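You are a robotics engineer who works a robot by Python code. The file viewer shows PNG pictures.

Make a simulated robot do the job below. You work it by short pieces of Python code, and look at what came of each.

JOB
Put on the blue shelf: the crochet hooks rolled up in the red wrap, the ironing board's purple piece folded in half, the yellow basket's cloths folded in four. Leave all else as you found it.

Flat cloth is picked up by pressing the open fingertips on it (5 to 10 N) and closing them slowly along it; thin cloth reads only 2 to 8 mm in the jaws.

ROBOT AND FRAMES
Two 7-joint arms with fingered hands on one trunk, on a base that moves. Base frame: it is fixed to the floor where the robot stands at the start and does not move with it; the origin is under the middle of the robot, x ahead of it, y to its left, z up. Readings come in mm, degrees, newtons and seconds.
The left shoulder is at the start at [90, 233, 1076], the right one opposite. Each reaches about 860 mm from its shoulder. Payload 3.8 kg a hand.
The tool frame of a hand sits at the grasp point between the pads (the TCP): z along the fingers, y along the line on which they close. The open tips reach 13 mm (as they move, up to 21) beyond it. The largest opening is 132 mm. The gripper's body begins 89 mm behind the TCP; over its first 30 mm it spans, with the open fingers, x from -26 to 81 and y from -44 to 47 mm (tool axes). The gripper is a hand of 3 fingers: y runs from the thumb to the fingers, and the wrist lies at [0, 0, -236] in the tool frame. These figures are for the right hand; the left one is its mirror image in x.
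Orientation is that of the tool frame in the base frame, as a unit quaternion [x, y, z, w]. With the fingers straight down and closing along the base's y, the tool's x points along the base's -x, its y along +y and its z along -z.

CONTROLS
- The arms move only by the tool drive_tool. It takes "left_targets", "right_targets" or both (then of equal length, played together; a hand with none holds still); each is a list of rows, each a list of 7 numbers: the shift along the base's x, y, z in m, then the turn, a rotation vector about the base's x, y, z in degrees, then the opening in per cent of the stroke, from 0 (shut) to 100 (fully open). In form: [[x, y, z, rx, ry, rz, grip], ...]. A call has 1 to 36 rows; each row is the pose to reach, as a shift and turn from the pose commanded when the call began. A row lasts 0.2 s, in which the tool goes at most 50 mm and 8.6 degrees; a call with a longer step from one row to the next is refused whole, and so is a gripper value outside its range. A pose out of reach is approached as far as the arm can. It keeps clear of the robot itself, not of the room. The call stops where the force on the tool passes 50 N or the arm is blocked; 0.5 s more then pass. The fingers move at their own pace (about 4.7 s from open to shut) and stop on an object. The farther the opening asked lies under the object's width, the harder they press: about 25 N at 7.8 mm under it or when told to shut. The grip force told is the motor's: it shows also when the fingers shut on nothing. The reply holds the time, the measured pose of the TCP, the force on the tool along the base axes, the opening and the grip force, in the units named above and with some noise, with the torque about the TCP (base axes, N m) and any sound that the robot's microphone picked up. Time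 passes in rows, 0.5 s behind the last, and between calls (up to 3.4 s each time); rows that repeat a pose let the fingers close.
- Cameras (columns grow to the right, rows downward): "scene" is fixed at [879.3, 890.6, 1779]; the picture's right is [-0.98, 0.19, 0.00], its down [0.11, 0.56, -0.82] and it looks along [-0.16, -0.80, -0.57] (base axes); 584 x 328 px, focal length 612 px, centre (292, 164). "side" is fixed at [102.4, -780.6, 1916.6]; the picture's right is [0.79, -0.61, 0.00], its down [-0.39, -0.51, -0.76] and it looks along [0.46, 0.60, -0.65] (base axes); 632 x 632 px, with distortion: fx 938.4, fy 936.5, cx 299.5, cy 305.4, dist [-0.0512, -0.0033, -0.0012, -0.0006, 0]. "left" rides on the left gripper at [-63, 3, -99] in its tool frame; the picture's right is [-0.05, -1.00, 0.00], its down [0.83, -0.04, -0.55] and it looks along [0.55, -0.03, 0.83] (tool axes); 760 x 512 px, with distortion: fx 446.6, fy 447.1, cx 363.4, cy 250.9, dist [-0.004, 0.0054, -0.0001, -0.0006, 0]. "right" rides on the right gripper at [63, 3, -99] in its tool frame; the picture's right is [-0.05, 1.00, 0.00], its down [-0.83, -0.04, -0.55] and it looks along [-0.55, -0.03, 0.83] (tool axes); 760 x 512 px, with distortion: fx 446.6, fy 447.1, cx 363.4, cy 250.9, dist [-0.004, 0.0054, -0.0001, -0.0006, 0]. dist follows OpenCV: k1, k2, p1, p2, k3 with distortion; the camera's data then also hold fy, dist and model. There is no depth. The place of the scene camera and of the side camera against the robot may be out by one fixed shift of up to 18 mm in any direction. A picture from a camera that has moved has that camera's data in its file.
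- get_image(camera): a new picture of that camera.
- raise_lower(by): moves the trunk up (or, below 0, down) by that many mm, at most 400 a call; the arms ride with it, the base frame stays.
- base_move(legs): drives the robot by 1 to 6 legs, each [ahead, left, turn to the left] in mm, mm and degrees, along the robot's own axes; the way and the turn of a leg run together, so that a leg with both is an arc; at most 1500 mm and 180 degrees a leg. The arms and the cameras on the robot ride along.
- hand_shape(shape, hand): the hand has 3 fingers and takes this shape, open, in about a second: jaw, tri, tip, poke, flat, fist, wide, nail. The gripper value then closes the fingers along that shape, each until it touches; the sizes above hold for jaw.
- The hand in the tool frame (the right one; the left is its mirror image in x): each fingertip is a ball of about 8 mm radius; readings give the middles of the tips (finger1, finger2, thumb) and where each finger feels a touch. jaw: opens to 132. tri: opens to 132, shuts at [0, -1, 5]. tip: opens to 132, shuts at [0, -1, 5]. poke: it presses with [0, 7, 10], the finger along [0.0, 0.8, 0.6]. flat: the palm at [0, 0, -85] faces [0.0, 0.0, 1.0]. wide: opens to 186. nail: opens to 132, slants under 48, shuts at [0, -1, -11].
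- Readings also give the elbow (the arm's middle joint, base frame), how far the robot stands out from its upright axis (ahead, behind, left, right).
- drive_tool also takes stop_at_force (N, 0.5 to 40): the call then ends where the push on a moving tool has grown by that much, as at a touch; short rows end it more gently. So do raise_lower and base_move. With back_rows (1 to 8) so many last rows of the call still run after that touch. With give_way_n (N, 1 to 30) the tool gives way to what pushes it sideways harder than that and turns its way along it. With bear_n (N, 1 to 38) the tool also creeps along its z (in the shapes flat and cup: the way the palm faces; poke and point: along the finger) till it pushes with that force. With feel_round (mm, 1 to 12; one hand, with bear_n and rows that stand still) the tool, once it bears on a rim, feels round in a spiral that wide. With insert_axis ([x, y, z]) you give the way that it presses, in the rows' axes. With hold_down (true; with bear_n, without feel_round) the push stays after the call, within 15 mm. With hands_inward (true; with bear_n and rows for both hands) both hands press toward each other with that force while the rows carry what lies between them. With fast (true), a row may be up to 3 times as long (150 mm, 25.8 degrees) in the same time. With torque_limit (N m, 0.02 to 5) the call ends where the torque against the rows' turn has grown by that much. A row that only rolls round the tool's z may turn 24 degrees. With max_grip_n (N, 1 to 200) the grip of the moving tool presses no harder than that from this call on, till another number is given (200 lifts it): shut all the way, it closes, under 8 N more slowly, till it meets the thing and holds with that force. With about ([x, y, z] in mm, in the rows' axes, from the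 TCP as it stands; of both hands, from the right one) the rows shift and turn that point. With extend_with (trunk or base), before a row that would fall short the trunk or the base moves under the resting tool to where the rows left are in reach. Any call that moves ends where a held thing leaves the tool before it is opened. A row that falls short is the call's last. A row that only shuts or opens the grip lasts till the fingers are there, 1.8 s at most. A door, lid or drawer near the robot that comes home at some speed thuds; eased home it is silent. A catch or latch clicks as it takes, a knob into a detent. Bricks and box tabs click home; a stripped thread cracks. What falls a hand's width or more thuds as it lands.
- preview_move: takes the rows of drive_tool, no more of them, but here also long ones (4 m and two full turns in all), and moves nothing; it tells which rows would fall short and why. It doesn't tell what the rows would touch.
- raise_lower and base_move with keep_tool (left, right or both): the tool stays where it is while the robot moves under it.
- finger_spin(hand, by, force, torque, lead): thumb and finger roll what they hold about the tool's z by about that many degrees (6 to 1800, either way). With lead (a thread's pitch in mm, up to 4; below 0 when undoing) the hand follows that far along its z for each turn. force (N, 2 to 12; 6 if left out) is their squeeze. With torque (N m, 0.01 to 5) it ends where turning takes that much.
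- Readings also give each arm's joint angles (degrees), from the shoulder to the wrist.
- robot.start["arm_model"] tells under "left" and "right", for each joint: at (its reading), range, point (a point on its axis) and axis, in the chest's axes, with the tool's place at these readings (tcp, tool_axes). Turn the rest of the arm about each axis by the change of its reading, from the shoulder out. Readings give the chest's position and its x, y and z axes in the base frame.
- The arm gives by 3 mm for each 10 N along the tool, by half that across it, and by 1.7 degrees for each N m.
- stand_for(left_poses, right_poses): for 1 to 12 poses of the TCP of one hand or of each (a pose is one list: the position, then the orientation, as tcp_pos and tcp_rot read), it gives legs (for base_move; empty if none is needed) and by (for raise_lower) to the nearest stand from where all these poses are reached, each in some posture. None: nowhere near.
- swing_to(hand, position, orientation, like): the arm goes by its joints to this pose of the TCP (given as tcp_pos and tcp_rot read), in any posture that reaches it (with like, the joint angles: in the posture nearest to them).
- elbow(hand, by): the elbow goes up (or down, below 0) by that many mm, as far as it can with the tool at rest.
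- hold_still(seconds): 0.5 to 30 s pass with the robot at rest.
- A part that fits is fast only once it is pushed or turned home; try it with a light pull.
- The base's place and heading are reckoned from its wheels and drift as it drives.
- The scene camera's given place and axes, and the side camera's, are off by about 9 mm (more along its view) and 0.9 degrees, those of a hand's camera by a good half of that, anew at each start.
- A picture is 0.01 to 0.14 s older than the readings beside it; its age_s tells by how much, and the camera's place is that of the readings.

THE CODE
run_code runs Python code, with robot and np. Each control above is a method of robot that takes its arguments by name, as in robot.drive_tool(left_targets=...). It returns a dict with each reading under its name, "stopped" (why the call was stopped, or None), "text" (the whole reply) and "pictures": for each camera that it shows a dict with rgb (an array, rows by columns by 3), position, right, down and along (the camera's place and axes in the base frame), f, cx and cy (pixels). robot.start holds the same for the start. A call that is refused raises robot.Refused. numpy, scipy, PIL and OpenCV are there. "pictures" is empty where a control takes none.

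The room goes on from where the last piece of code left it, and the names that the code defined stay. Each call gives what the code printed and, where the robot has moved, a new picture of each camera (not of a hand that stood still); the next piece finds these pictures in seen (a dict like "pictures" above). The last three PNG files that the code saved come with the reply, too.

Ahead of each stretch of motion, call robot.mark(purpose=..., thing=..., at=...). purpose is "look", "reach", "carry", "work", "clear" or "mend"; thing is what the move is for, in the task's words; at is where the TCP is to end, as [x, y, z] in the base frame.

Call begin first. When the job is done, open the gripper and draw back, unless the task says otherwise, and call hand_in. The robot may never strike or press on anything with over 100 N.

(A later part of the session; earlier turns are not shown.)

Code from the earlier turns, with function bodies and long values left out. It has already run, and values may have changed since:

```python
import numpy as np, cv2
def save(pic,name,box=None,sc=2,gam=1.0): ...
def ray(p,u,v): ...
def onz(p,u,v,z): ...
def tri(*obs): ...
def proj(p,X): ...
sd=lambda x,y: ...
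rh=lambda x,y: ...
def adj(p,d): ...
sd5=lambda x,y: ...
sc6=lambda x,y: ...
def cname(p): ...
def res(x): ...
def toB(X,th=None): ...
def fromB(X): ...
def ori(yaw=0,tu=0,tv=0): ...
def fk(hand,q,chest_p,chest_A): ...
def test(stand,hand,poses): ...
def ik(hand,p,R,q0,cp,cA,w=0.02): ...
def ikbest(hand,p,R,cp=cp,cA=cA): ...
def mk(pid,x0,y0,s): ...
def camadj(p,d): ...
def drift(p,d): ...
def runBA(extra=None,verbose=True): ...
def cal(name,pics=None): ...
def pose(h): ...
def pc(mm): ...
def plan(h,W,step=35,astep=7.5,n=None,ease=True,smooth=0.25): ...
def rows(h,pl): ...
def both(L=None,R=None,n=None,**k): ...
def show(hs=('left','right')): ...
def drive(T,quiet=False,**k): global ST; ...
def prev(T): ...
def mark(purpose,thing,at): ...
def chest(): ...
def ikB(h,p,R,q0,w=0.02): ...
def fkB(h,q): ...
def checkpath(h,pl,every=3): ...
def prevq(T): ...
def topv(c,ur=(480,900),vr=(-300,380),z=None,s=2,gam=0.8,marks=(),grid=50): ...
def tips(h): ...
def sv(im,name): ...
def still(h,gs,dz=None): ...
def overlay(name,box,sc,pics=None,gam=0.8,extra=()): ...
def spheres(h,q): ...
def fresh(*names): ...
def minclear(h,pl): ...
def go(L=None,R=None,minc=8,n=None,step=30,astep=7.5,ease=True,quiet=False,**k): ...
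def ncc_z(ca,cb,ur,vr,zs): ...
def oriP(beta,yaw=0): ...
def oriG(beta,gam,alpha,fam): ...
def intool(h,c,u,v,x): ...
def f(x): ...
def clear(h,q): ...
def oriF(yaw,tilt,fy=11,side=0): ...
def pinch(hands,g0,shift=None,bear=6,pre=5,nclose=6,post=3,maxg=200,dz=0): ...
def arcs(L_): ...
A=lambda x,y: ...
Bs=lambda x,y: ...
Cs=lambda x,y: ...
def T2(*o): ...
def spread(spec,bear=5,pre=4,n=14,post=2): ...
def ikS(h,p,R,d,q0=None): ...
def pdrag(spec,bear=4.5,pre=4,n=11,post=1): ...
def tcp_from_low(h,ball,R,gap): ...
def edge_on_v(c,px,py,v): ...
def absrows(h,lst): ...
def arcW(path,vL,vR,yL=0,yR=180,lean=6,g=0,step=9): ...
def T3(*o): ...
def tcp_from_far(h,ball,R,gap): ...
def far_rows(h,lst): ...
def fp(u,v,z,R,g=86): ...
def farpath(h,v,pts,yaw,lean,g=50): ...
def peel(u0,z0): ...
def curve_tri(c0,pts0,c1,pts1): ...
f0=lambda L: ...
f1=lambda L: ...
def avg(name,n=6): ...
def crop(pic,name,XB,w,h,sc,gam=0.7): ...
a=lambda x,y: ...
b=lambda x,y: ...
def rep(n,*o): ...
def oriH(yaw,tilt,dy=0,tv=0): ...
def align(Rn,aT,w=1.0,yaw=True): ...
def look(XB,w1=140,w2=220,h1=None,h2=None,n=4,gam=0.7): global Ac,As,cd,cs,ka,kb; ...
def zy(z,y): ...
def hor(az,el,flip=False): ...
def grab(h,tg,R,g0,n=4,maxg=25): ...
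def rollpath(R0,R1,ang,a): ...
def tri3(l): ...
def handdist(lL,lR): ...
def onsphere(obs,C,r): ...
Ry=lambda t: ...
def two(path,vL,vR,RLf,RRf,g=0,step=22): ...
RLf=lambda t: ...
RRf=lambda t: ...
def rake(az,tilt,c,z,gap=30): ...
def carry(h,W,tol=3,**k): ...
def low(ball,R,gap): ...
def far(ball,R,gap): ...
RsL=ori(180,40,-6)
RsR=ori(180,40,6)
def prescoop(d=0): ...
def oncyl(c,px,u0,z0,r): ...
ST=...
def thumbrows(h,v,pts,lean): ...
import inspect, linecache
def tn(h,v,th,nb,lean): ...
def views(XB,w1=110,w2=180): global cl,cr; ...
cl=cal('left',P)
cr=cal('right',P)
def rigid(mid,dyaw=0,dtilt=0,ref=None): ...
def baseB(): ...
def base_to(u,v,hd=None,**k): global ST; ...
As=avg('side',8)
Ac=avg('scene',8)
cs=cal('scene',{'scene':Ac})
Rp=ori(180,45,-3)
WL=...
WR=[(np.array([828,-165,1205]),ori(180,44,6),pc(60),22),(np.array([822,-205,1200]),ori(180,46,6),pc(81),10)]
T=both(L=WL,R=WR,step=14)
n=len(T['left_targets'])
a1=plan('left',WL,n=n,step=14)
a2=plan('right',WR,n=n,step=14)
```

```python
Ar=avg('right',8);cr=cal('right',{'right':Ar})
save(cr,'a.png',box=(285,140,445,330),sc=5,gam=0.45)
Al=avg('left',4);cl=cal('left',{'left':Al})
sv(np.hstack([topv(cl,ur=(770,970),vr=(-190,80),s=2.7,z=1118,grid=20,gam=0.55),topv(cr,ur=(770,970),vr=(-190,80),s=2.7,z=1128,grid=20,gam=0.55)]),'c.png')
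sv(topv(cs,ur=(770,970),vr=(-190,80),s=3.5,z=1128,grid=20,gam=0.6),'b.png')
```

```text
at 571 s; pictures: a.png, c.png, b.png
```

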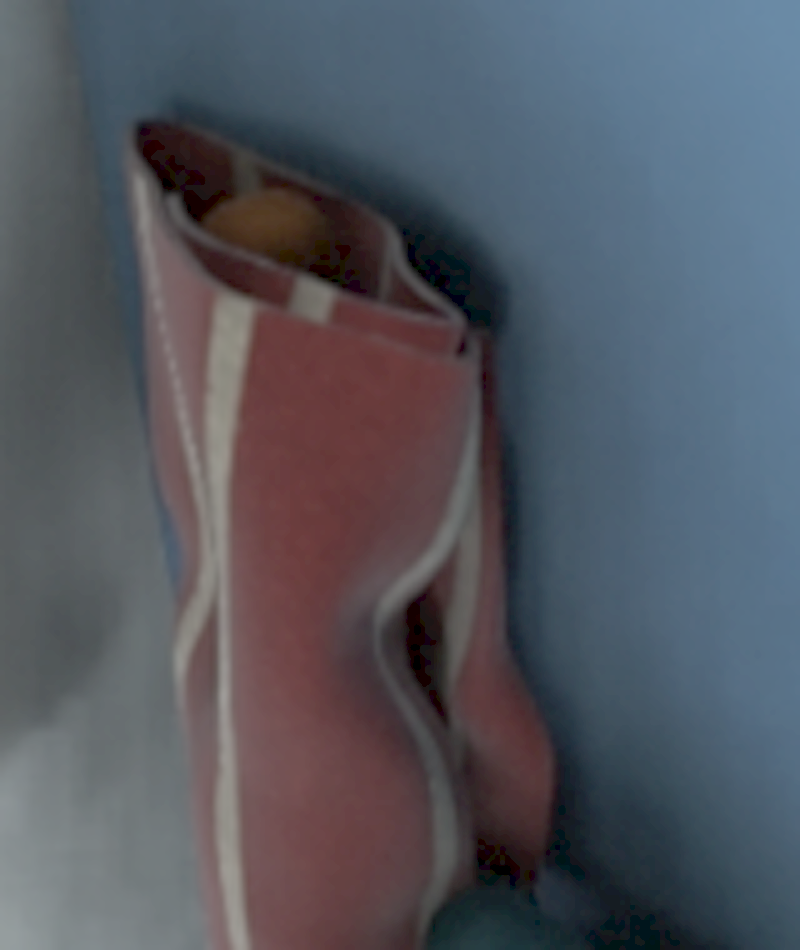

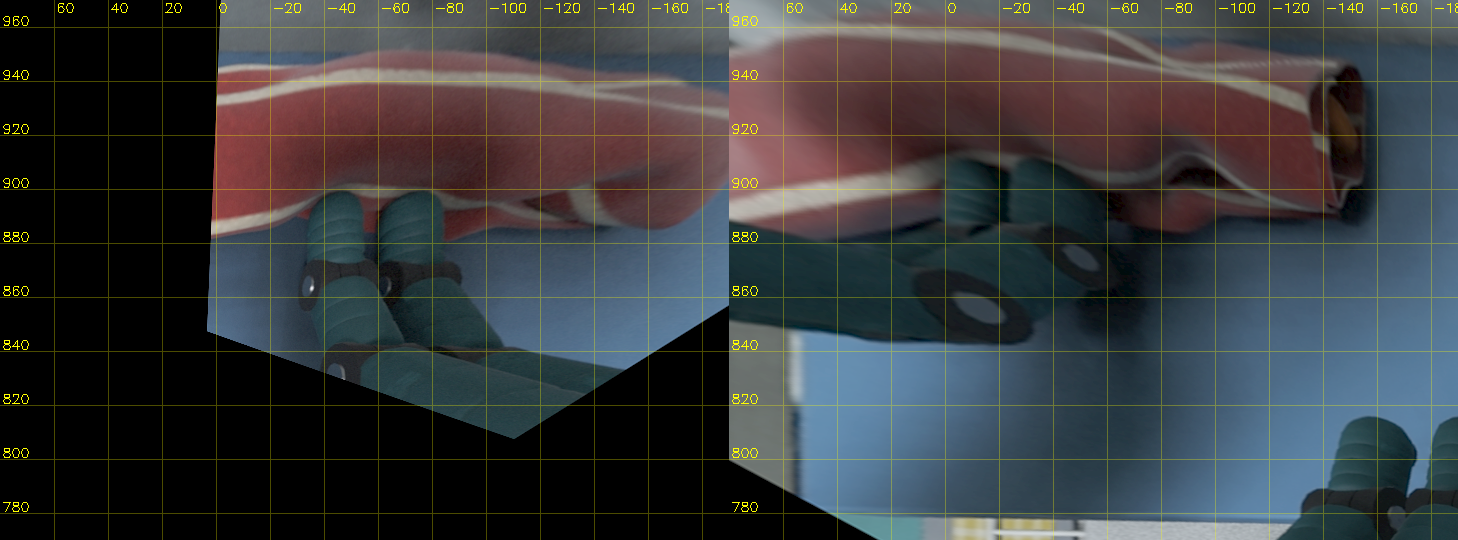

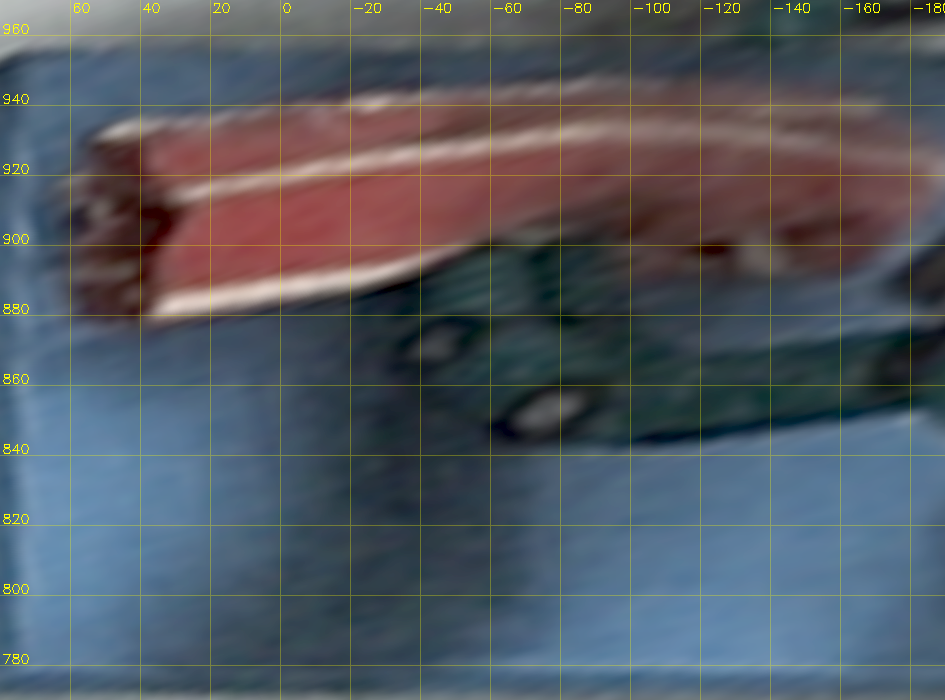

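```python
bu,bv,_=baseB()
for B_ in((127,-105),(110,-105)):
    d=(B_[0]-bu,B_[1]-bv);print('base',B_)
    for nm,pl,pr,t in[('pre',low([470,-162,846],RsL,81),low([470,-252,852],RsR,81),40),('closed',[510,-162,897],[512,-252,903],40),('hang',[770,-45,1305],[772,-135,1312],45),('turn',[884,-45,1210],[886,-135,1217],45),('end',[797,-45,1135],[799,-135,1142],50)]:
        print(nm,ikS('left',pl,ori(180,t,-6),d),ikS('right',pr,ori(180,t,6),d))
dB=np.array([127-bu,-105-bv,0])
WL=[(low([862,-50,1131],Rp,42),Rp,pc(44),9),(low([800,-58,1165],RsL,55),ori(180,43,-5),pc(58),25),(low([680,-80,1120],RsL,70),RsL,pc(75),34),(low(np.array([468,-162,960])-dB,RsL,81),RsL,pc(81),34)]
WR=[(low([680,-203,1130],RsR,81),RsR,pc(81),25),(low(np.array([470,-252,966])-dB,RsR,81),RsR,pc(81),34)]
T=both(L=WL,R=WR,step=30)
n=len(T['left_targets']);a1=plan('left',WL,n=n,step=30);a2=plan('right',WR,n=n,step=30)
print(n,handdist(list(zip(a1[0],a1[1])),list(zip(a2[0],a2[1]))),minclear('left',a1),minclear('right',a2))
print(robot.preview_move(**T)['text'][:400])
```

```text
base (127, -105)
pre (array([ 108.,   19., -104.,  123.,   44.,  -84.,  -41.]), 0.0) (array([  34.,   43.,  -41.,  142., -162.,   98.,   67.]), 20.5)
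closed (array([ 110.,   20., -103.,  123.,   46.,  -83.,  -42.]), 0.0) (array([  33.,   38.,  -35.,  142., -162.,  103.,   61.]), 19.2)
hang (array([ 141.,   47., -102.,   71.,  101.,  -64., -125.]), 0.0) (array([ 124.,   38.,  -66.,   64., -105.,   83.,   54.]), 0.0)
turn (array([ 125.,   32., -101.,   42.,  101.,  -56., -140.]), 0.0) (array([ 118.,   21.,  -67.,   27., -107.,   67.,   34.]), 0.1)
end (array([ 129.,   47., -109.,   89.,   72.,  -48.,  -96.]), 0.0) (array([ 107.,   41.,  -71.,   84., -123.,   71.,   71.]), 0.0)
base (110, -105)
pre (array([ 107.,   21., -104.,  121.,   43.,  -82.,  -44.]), 0.0) (array([  34.,   44.,  -40.,  142., -162.,   97.,   67.]), 6.5)
closed (array([ 110.,   22., -103.,  121.,   46.,  -81.,  -45.]), 0.0) (array([  33.,   38.,  -34.,  142., -162.,  102.,   60.]), 5.0)
hang (array([ 140.,   45., -102.,   66.,  101.,  -64., -128.]), 0.0) (array([ 124.,   36.,  -66.,   58., -105.,   82.,   50.]), 0.0)
turn (array([ 123.,   26.,  -98.,   29.,  103.,  -58., -148.]), 0.0) (array([121.,  14., -73.,  11., -97.,  62.,  25.]), 7.4)
end (array([ 129.,   45., -110.,   84.,   75.,  -46., -100.]), 0.0) (array([ 107.,   39.,  -72.,   79., -123.,   69.,   68.]), 0.0)
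17 ([112, 113, 113, 114, 114, 113, 106, 99, 93, 89, 85, 78, 72, 64, 57, 53, 49], array([ 139.,   24., -108.,  128.,   66.,  -66.,  -37.]), array([  58.,   46.,  -32.,  142., -133.,  113.,   76.])) ((13, 'fing', 'blue', 0), 0.0) ((47, 'fing', 'blue', 3), 43.4)
right hand would fall short: row 15, 16, 17 (row 15: joint 4, 6 at its end (1 is at the shoulder); short by 28.0 mm and 0.0 degrees; the last pose is in reach with the trunk moved by -200.0 mm; with extend_with the robot looks for a place from which the rows are in reach)
left fingertips at the last pose, as now bent (base frame): [[452.0, -305.0, 971.0], [442.0, -326.0, 973.0], [488.0, -331.0, 10
at 571 s; pictures: scene, side
```

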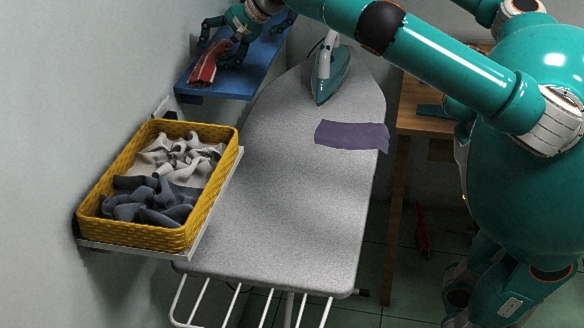

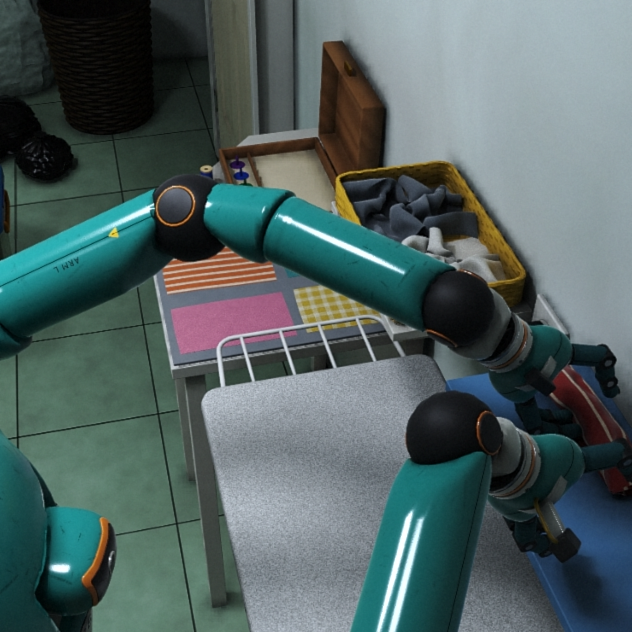

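```python
B_=(65,-105);d=(B_[0]-bu,B_[1]-bv)
for nm,pl,pr,t in[('pre',low([466,-162,846],RsL,81),low([466,-252,852],RsR,81),40),('closed',[510,-162,897],[512,-252,903],40),('up',[510,-162,1000],[512,-252,1003],40),('up2',[600,-140,1200],[600,-230,1200],40)]:
    print(nm,ikS('left',pl,ori(180,t,-6),d),ikS('right',pr,ori(180,t,6),d))
dB=np.array([d[0],d[1],0])
WL=[(low([862,-50,1131],Rp,42),Rp,pc(44),9),(low([800,-58,1165],RsL,55),ori(180,43,-5),pc(58),25),(low([690,-80,1120],RsL,70),RsL,pc(75),34),(low(np.array([470,-162,940])-dB,RsL,81),RsL,pc(81),34)]
WR=[(low([790,-205,1178],RsR,81),RsR,pc(81),8),(low([690,-203,1130],RsR,81),RsR,pc(81),25),(low(np.array([472,-252,946])-dB,RsR,81),RsR,pc(81),34)]
T=both(L=WL,R=WR,step=30)
n=len(T['left_targets']);a1=plan('left',WL,n=n,step=30);a2=plan('right',WR,n=n,step=30)
print(n,handdist(list(zip(a1[0],a1[1])),list(zip(a2[0],a2[1]))),minclear('left',a1),minclear('right',a2))
print(robot.preview_move(**T)['text'][:400])
```

```text
pre (array([ 107.,   23., -104.,  115.,   44.,  -76.,  -50.]), 0.0) (array([  69.,   63.,  -76.,  137., -153.,   79.,   97.]), 0.0)
closed (array([ 110.,   24., -104.,  114.,   46.,  -75.,  -51.]), 0.0) (array([  72.,   63.,  -75.,  136., -149.,   78.,   96.]), 0.0)
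up (array([ 126.,   31., -101.,  118.,   62.,  -70.,  -55.]), 0.0) (array([  87.,   69.,  -70.,  140., -129.,   81.,   94.]), 0.0)
up2 (array([ 145.,   41., -104.,   95.,   96.,  -61.,  -95.]), 0.0) (array([ 111.,   64.,  -64.,  110., -101.,   84.,   72.]), 0.0)
17 ([111, 111, 112, 113, 115, 111, 106, 101, 95, 87, 82, 76, 71, 65, 61, 57, 55], array([ 133.,   26., -112.,  119.,   61.,  -61.,  -46.]), array([  86.,   69.,  -74.,  141., -134.,   79.,   97.])) ((13, 'fing', 'blue', 0), 0.0) ((48, 'fing', 'blue', 6), 0.0)
every row is in reach
left fingertips at the last pose, as now bent (base frame): [[511.0, -330.0, 951.0], [500.0, -352.0, 953.0], [546.0, -357.0, 990.0]]
right fingertips at the last pose, as now bent (base frame): [[453.0, -429.0, 946.0], [462.0, -407.0, 947.0], [523.0, -451.0, 1011.0]]
at 571 s; pictures: scene, side
```

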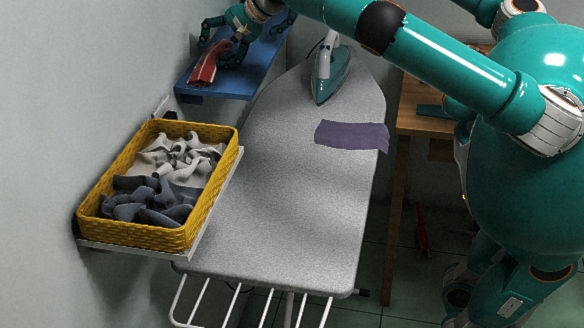

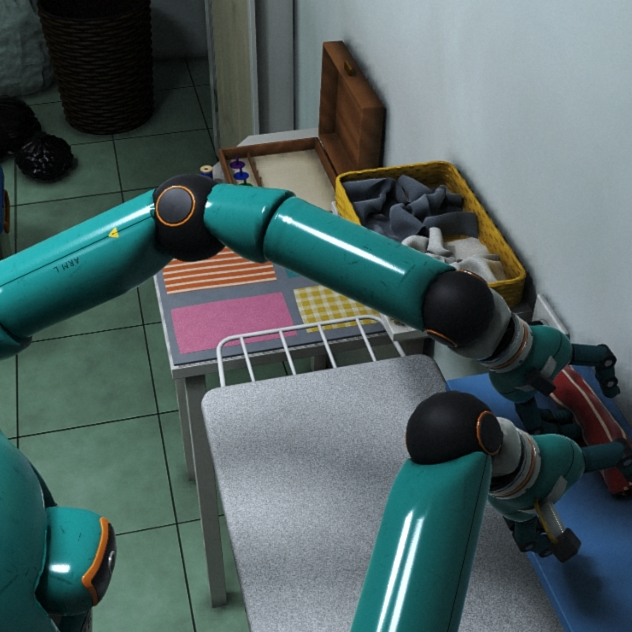

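```python
mark('reach','purple piece',WL[-1][0]+dB)
drive(T,quiet=True);print(ST['stopped'])
base_to(65,-103);show()
P=fresh('left','right');cl=cal('left',P);cr=cal('right',P)
look(np.array([520,-200,885]),w1=130,w2=200,n=2)
sv(np.hstack([topv(cl,ur=(460,720),vr=(-300,-100),s=3.4,z=877,grid=20),topv(cr,ur=(460,720),vr=(-300,-100),s=3.4,z=884.5,grid=20)]),'c.png')
```

```text
None
base [  58.1 -102.2   -0.4] None
t 576.8 stopped: None
left B [ 504.9 -157.8  974.3] z [0.65, -0.09, -0.76] y [-0.76, -0.04, -0.65] F [-2.7  2.   0.9] gap 80.2 grip 0.0 
   q [135.2, 24.6, -113.8, 118.8, 61.7, -59.4, -44.0] elbow [ 374.9   76.1 1362.7] tips [[-11.6, 48.0, 4.9], [12.4, 48.4, 5.6], [-0.2, -49.3, 4.5]]
right B [ 506.7 -252.   980.5] z [0.64, 0.1, -0.76] y [-0.77, 0.04, -0.64] F [-0.5  0.7 -0.1] gap 79.9 grip 0.0 
   q [86.6, 69.3, -75.2, 141.2, -133.8, 78.6, 97.9] elbow [ 326.6 -570.  1203. ] tips [[12.6, 48.8, 5.5], [-11.7, 48.2, 6.6], [-0.4, -50.5, 2.8]]
at 577 s; pictures: scene, right, left, side, a.png, b.png, c.png
```

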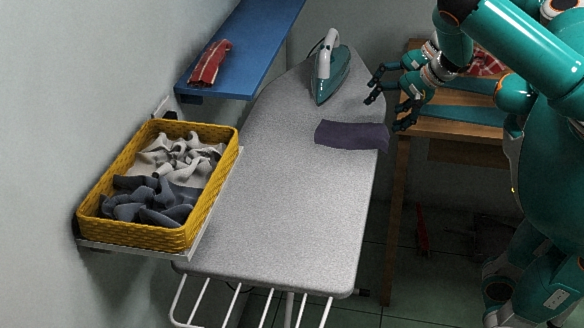

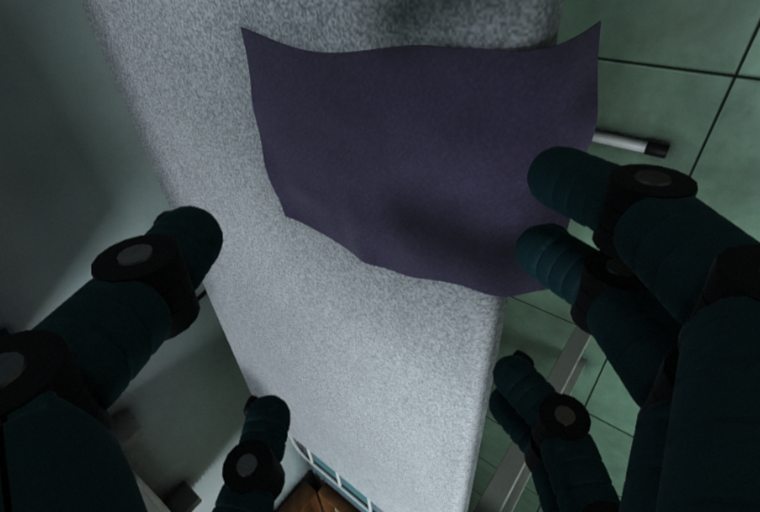

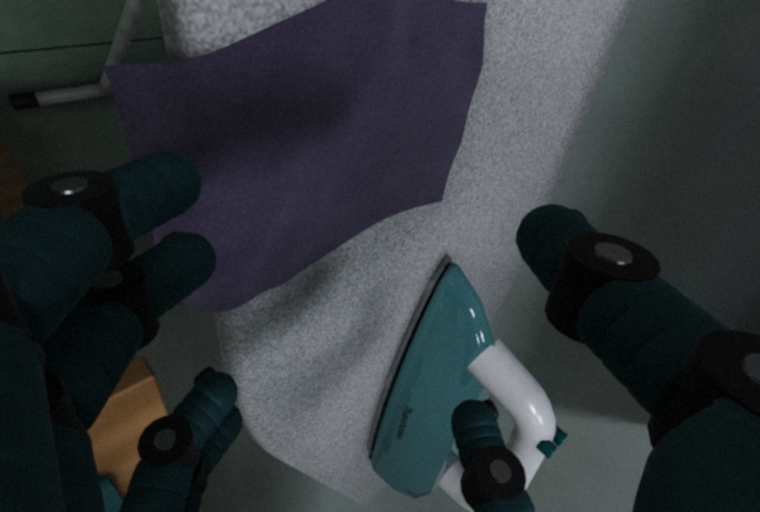

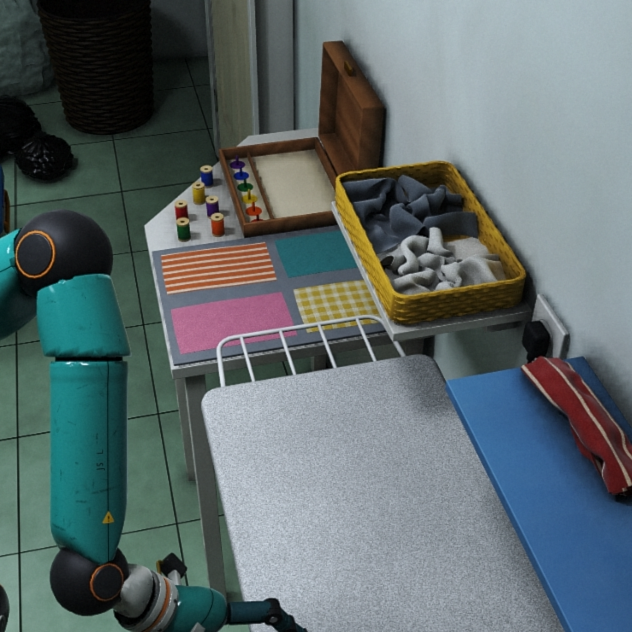

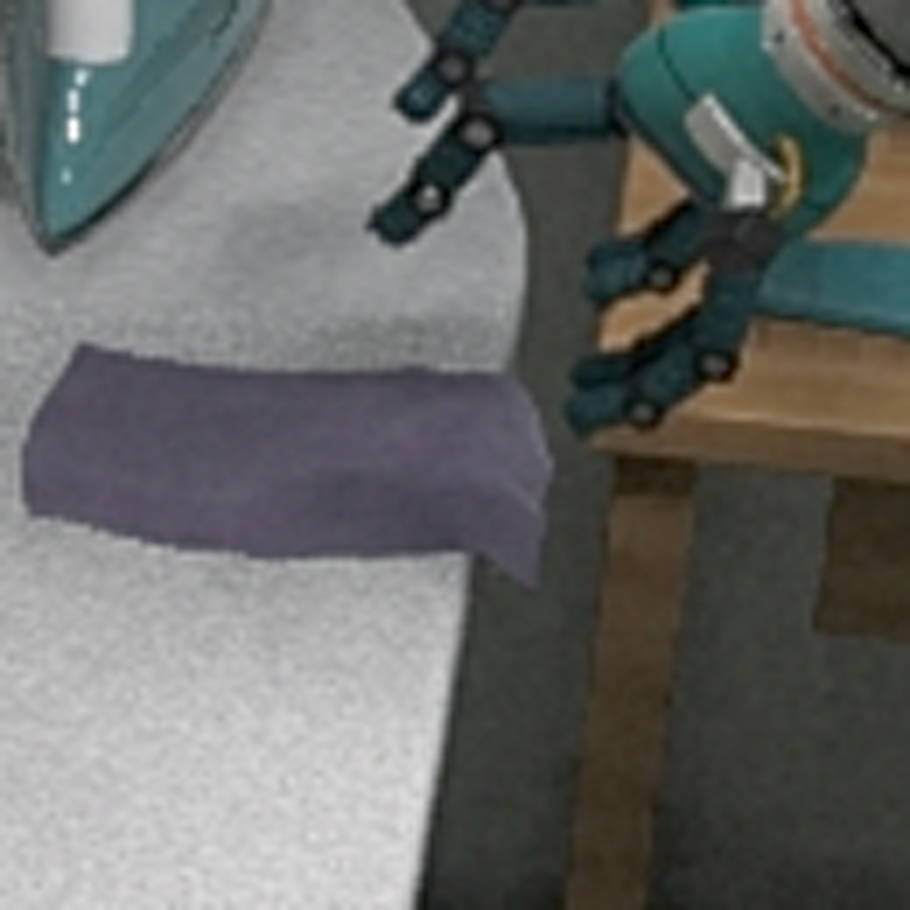

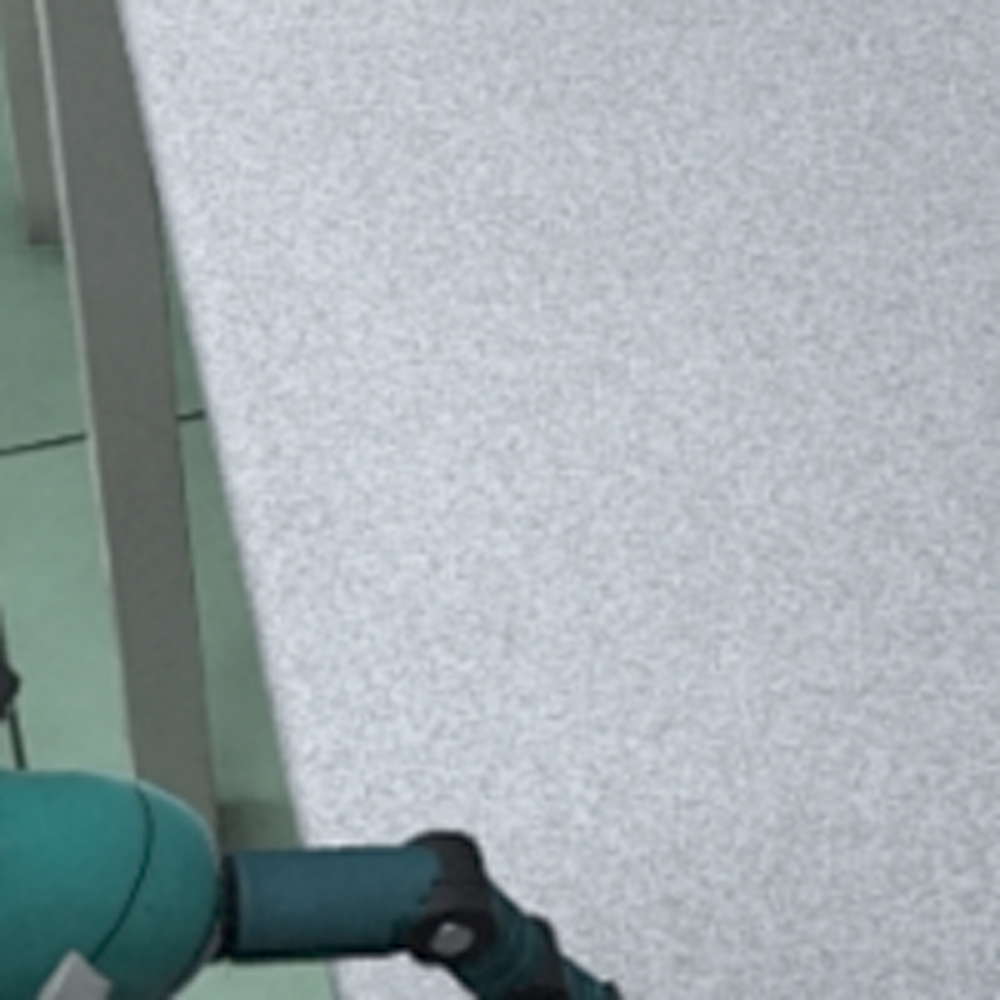

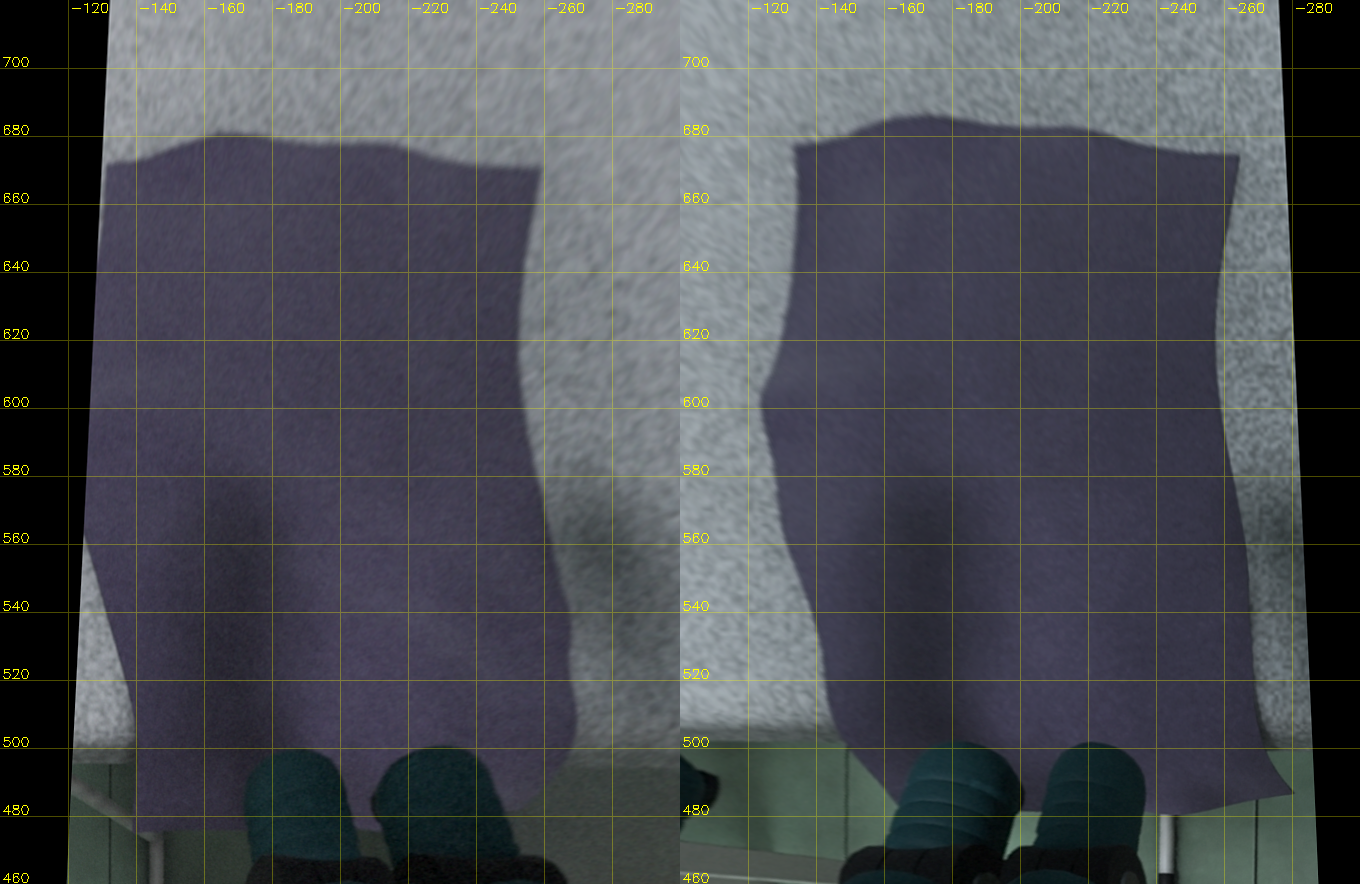

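```python
print('near-left',T3((cl,106,67),a(533,587)))
print('far-right',T3((cl,442,200),(cr,242,28)),T3((cl,442,200),a(80,346)),T3((cr,242,28),a(80,346)))
print('far-left',T3((cl,486,3),(cr,286,216)),T3((cr,286,216),a(30,513)))
for z in(880,870,860,850): print(z,'near-right',toB(onz(cr,601,20,z)).round(1),'mid',toB(onz(cr,598,110,z)).round(1))
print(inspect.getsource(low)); 
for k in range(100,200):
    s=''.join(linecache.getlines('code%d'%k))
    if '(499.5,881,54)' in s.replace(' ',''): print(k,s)
```

```text
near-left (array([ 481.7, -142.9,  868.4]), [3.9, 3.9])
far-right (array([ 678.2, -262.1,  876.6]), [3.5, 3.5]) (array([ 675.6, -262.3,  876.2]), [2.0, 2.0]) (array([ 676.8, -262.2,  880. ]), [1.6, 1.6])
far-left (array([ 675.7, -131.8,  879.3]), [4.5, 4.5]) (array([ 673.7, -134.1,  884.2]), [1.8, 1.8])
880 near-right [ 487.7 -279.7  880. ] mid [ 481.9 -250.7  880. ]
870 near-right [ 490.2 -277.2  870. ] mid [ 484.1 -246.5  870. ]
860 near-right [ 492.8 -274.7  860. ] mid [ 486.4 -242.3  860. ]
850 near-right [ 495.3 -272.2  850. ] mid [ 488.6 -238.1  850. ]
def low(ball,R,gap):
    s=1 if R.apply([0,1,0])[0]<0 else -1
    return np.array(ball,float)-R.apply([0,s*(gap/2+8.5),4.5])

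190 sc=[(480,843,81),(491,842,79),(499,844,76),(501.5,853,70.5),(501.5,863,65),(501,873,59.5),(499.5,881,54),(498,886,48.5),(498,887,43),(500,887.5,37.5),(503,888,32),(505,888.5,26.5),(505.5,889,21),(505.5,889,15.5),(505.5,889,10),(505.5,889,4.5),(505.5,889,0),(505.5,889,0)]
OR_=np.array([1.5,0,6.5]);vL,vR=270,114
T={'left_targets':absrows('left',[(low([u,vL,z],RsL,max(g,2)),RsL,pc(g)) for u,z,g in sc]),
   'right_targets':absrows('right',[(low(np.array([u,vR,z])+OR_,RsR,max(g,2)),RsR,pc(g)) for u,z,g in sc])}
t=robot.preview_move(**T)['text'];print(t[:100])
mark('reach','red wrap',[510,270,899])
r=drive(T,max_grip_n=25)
at 577 s; pictures: none, as the robot has not moved
```

```python
SC=[(480,843,81),(491,842,79),(499,844,76),(501.5,853,70.5),(501.5,863,65),(501,873,59.5),(499.5,881,54),(498,886,48.5),(498,887,43),(500,887.5,37.5),(503,888,32),(505,888.5,26.5),(505.5,889,21),(505.5,889,15.5),(505.5,889,10),(505.5,889,4.5),(505.5,889,0),(505.5,889,0)]
def scoop_rows(h,v,e,zb_,R,pre,drop=0):
    out=[(low([u,v0,z],R,81),R,pc(81)) for u,v0,z in pre]
    for i,(u,z,g) in enumerate(SC):
        out.append((low([u-513+e,v,z-876+zb_-drop*np.clip((4-i)/2,0,1)],R,max(g,2)),R,pc(g)))
    return out
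tl=tips('left')[:2].mean(0);tr=tips('right')[:2].mean(0);print(tl,tr)
fr=[0.1,0.32,0.58,0.82,0.96]
preL=[(tl[0]+(463-tl[0])*f,tl[1]+(-162-tl[1])*f,tl[2]+(843-tl[2])*f) for f in fr]
preR=[(tr[0]+(466-tr[0])*f,tr[1]+(-253-tr[1])*f,tr[2]+(847-tr[2])*f) for f in fr]
lL=scoop_rows('left',-162,505.7,876,RsL,preL,1);lR=scoop_rows('right',-253,510,882.5,RsR,preR,3)
T={'left_targets':absrows('left',lL),'right_targets':absrows('right',lR)}
t=robot.preview_move(**T)['text'];print(t[:200]);print(handdist(lL,lR))
assert 'short' not in t
mark('reach','purple piece',lL[-1][0])
drive(T,max_grip_n=25)
print(tips('left'),tips('right'))
views([520,-200,890],110,200)
```

```text
[ 471.5 -160.5  939.2] [ 473.5 -249.8  944.7]
every row is in reach
left fingertips at the last pose, as now bent (base frame): [[368.0, -328.0, 863.0], [358.0, -350.0, 864.0], [432.0, -365.0, 927.0]]
right fingertips at the last pose, as now ben
([54, 55, 55, 56, 56, 56, 56, 56, 56, 56, 55, 55, 55, 55, 55, 54, 54, 54, 54, 54, 53, 53, 53], array([ 126.,   18., -118.,  115.,   52.,  -61.,  -37.]), array([  78.,   65.,  -82.,  138., -149.,   76.,  100.]))
t 581.8 stopped: None
left B [ 501.6 -161.8  898.2] z [0.64, -0.09, -0.76] y [-0.77, -0.04, -0.64] F [-2.7  1.6  0.9] gap 0.0 grip 2.6 
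   q [126.5, 17.5, -117.7, 115.0, 51.9, -61.1, -36.7] elbow [ 398.6   50.6 1304.9] tips [[-11.6, 6.7, 5.3], [11.6, 6.6, 7.2], [0.5, -6.5, 5.1]]
right B [ 506.8 -254.1  905.7] z [0.64, 0.1, -0.76] y [-0.77, 0.04, -0.64] F [-0.4  0.9  0.1] gap 0.0 grip 0.9 
   q [77.3, 65.2, -80.9, 137.9, -148.7, 76.3, 100.1] elbow [ 329.  -567.5 1152.1] tips [[11.8, 6.7, 6.5], [-12.0, 7.1, 6.8], [0.5, -7.3, 4.7]]
  > left joints allow a turn about the tool's z of: [200.0, -310.0]
  > right joints allow a turn about the tool's z of: [120.0, -330.0]
[[ 500.3 -151.   888.8]
 [ 500.8 -174.3  889.6]
 [ 509.9 -162.6  898.5]] [[ 506.2 -265.   895.3]
 [ 505.3 -241.2  897.2]
 [ 515.4 -254.5  906.8]]
at 582 s; pictures: scene, right, left, side, a.png, b.png, c.png
```

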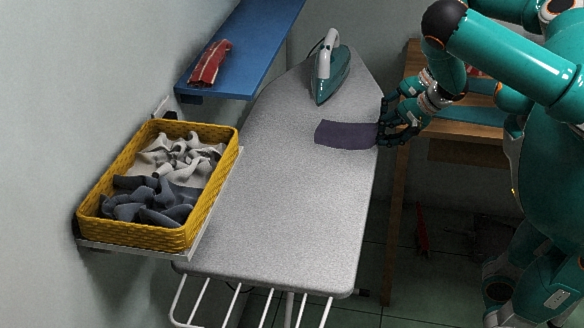

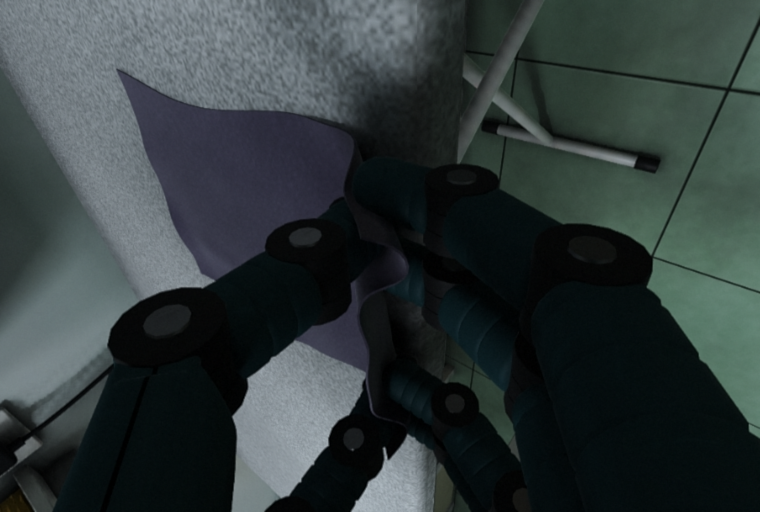

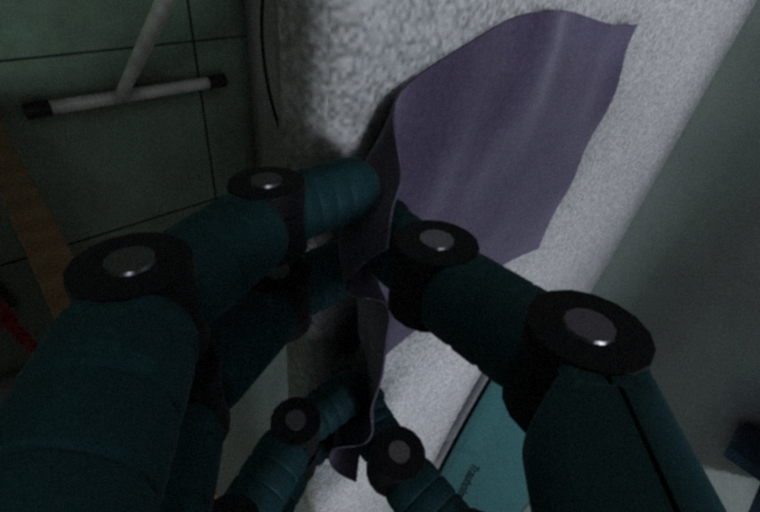

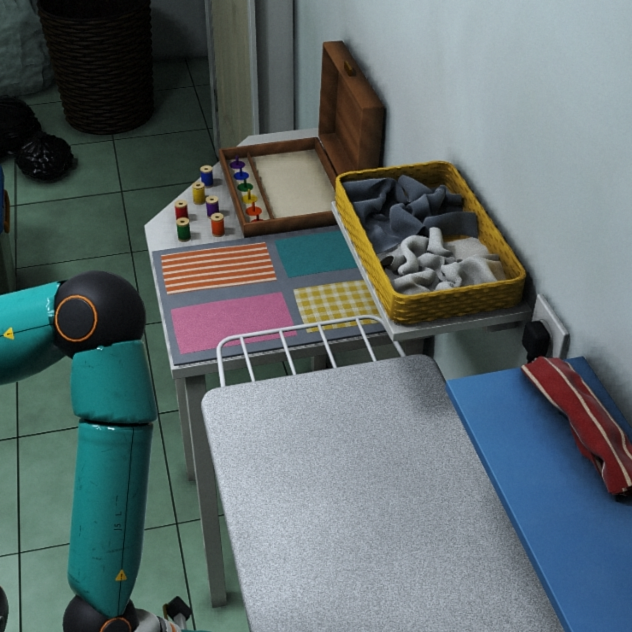

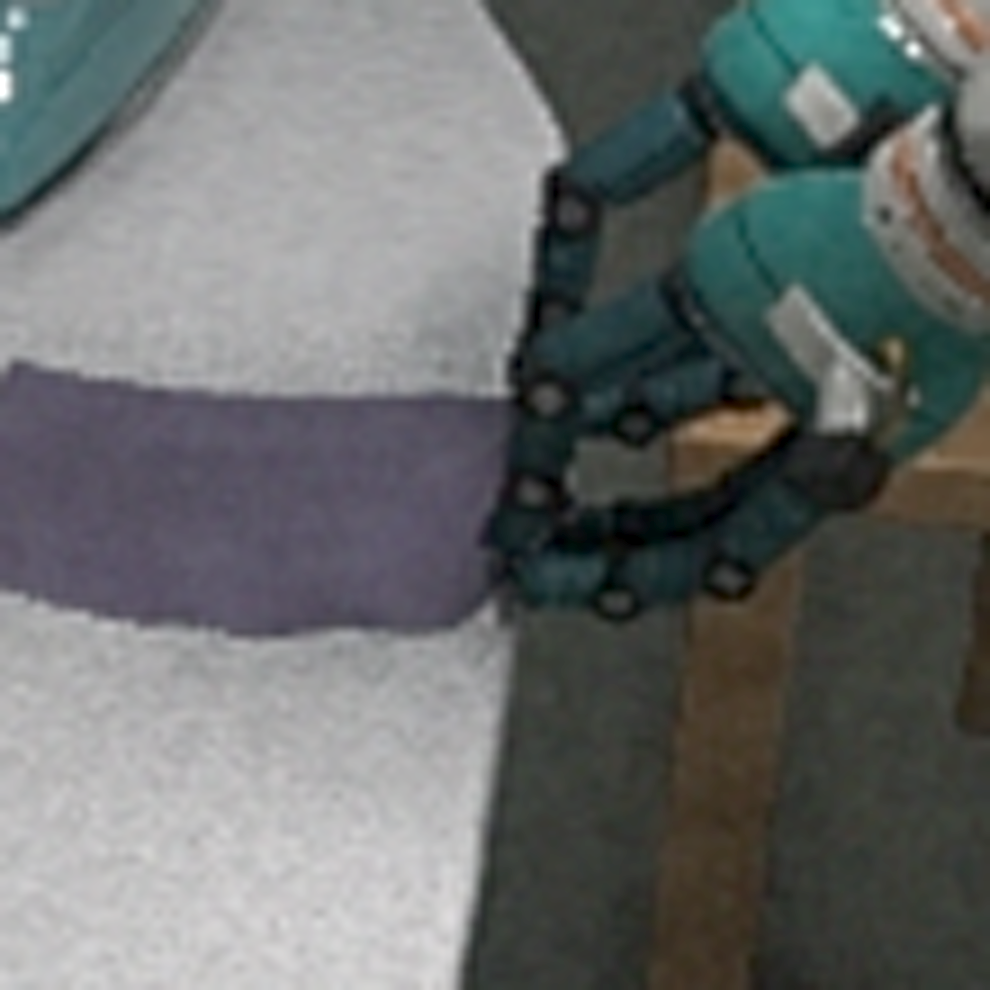

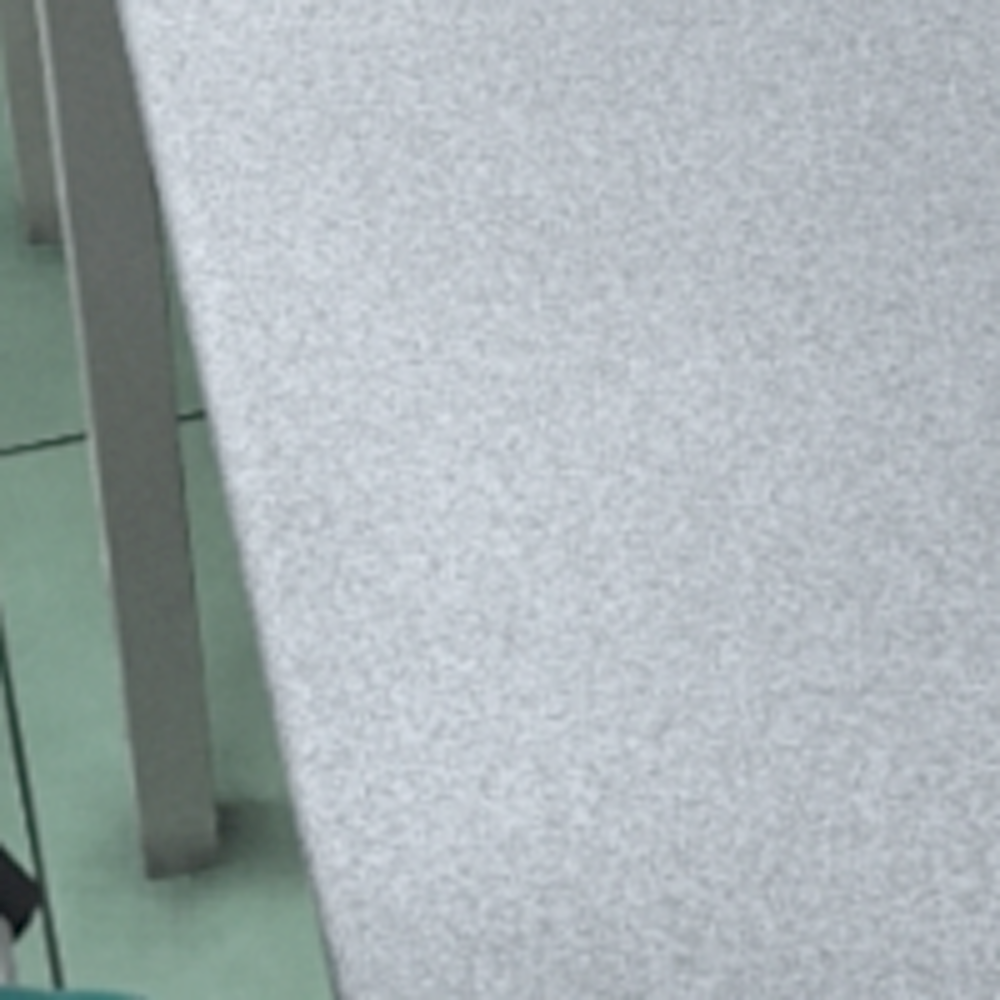

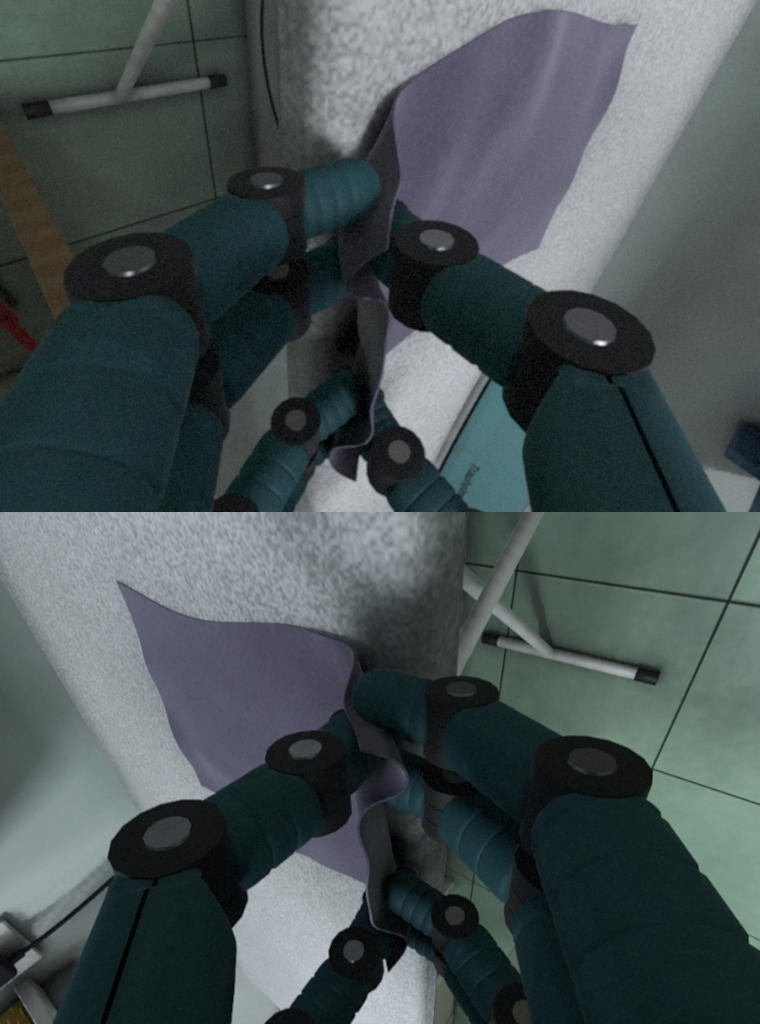

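```python
ref=(pose('left'),pose('right'))
ws=[(rigid([512,-208,935],0,0,ref),12),(rigid([560,-205,1020],0,0,ref),22),(rigid([610,-185,1110],0,0,ref),28),(rigid([635,-125,1250],0,2,ref),30),(rigid([640,-103,1322],0,3,ref),24)]
WL=[(w[0][0],w[0][1],0,s) for w,s in ws];WR=[(w[1][0],w[1][1],0,s) for w,s in ws]
mark('carry','purple piece',WL[-1][0])
go(L=WL,R=WR,step=28)
views([640,-103,1230],150,260)
```

```text
left clear (150, 'fing', 'iron', 7) ikerr 0.0
right clear (77, 'fing', 'iron', 8) ikerr 0.0
t 587.1 stopped: None
left B [ 637.4  -58.1 1318.3] z [0.68, -0.1, -0.73] y [-0.73, -0.03, -0.68] F [-2.4 -1.6  0.3] gap 0.0 grip 25.1 
   q [149.5, 50.5, -104.0, 83.2, 104.5, -66.9, -117.5] elbow [ 300.1  201.6 1444.1] tips [[-11.9, 4.5, 5.5], [11.5, 3.8, 5.7], [0.3, -3.9, 5.1]]
right B [ 641.1 -146.8 1325. ] z [0.68, 0.1, -0.73] y [-0.73, 0.03, -0.68] F [-1.2  4.4  0.2] gap 0.0 grip 24.8 
   q [125.6, 46.0, -63.2, 79.7, -100.2, 90.6, 61.4] elbow [ 366.3 -411.5 1360.9] tips [[12.0, 2.6, 5.1], [-11.0, 2.6, 4.6], [0.0, -4.5, 4.6]]
  > left joints allow a turn about the tool's z of: [50.0, -300.0]
  > right joints allow a turn about the tool's z of: [110.0, -230.0]
at 588 s; pictures: scene, right, left, side, a.png, b.png, c.png
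```

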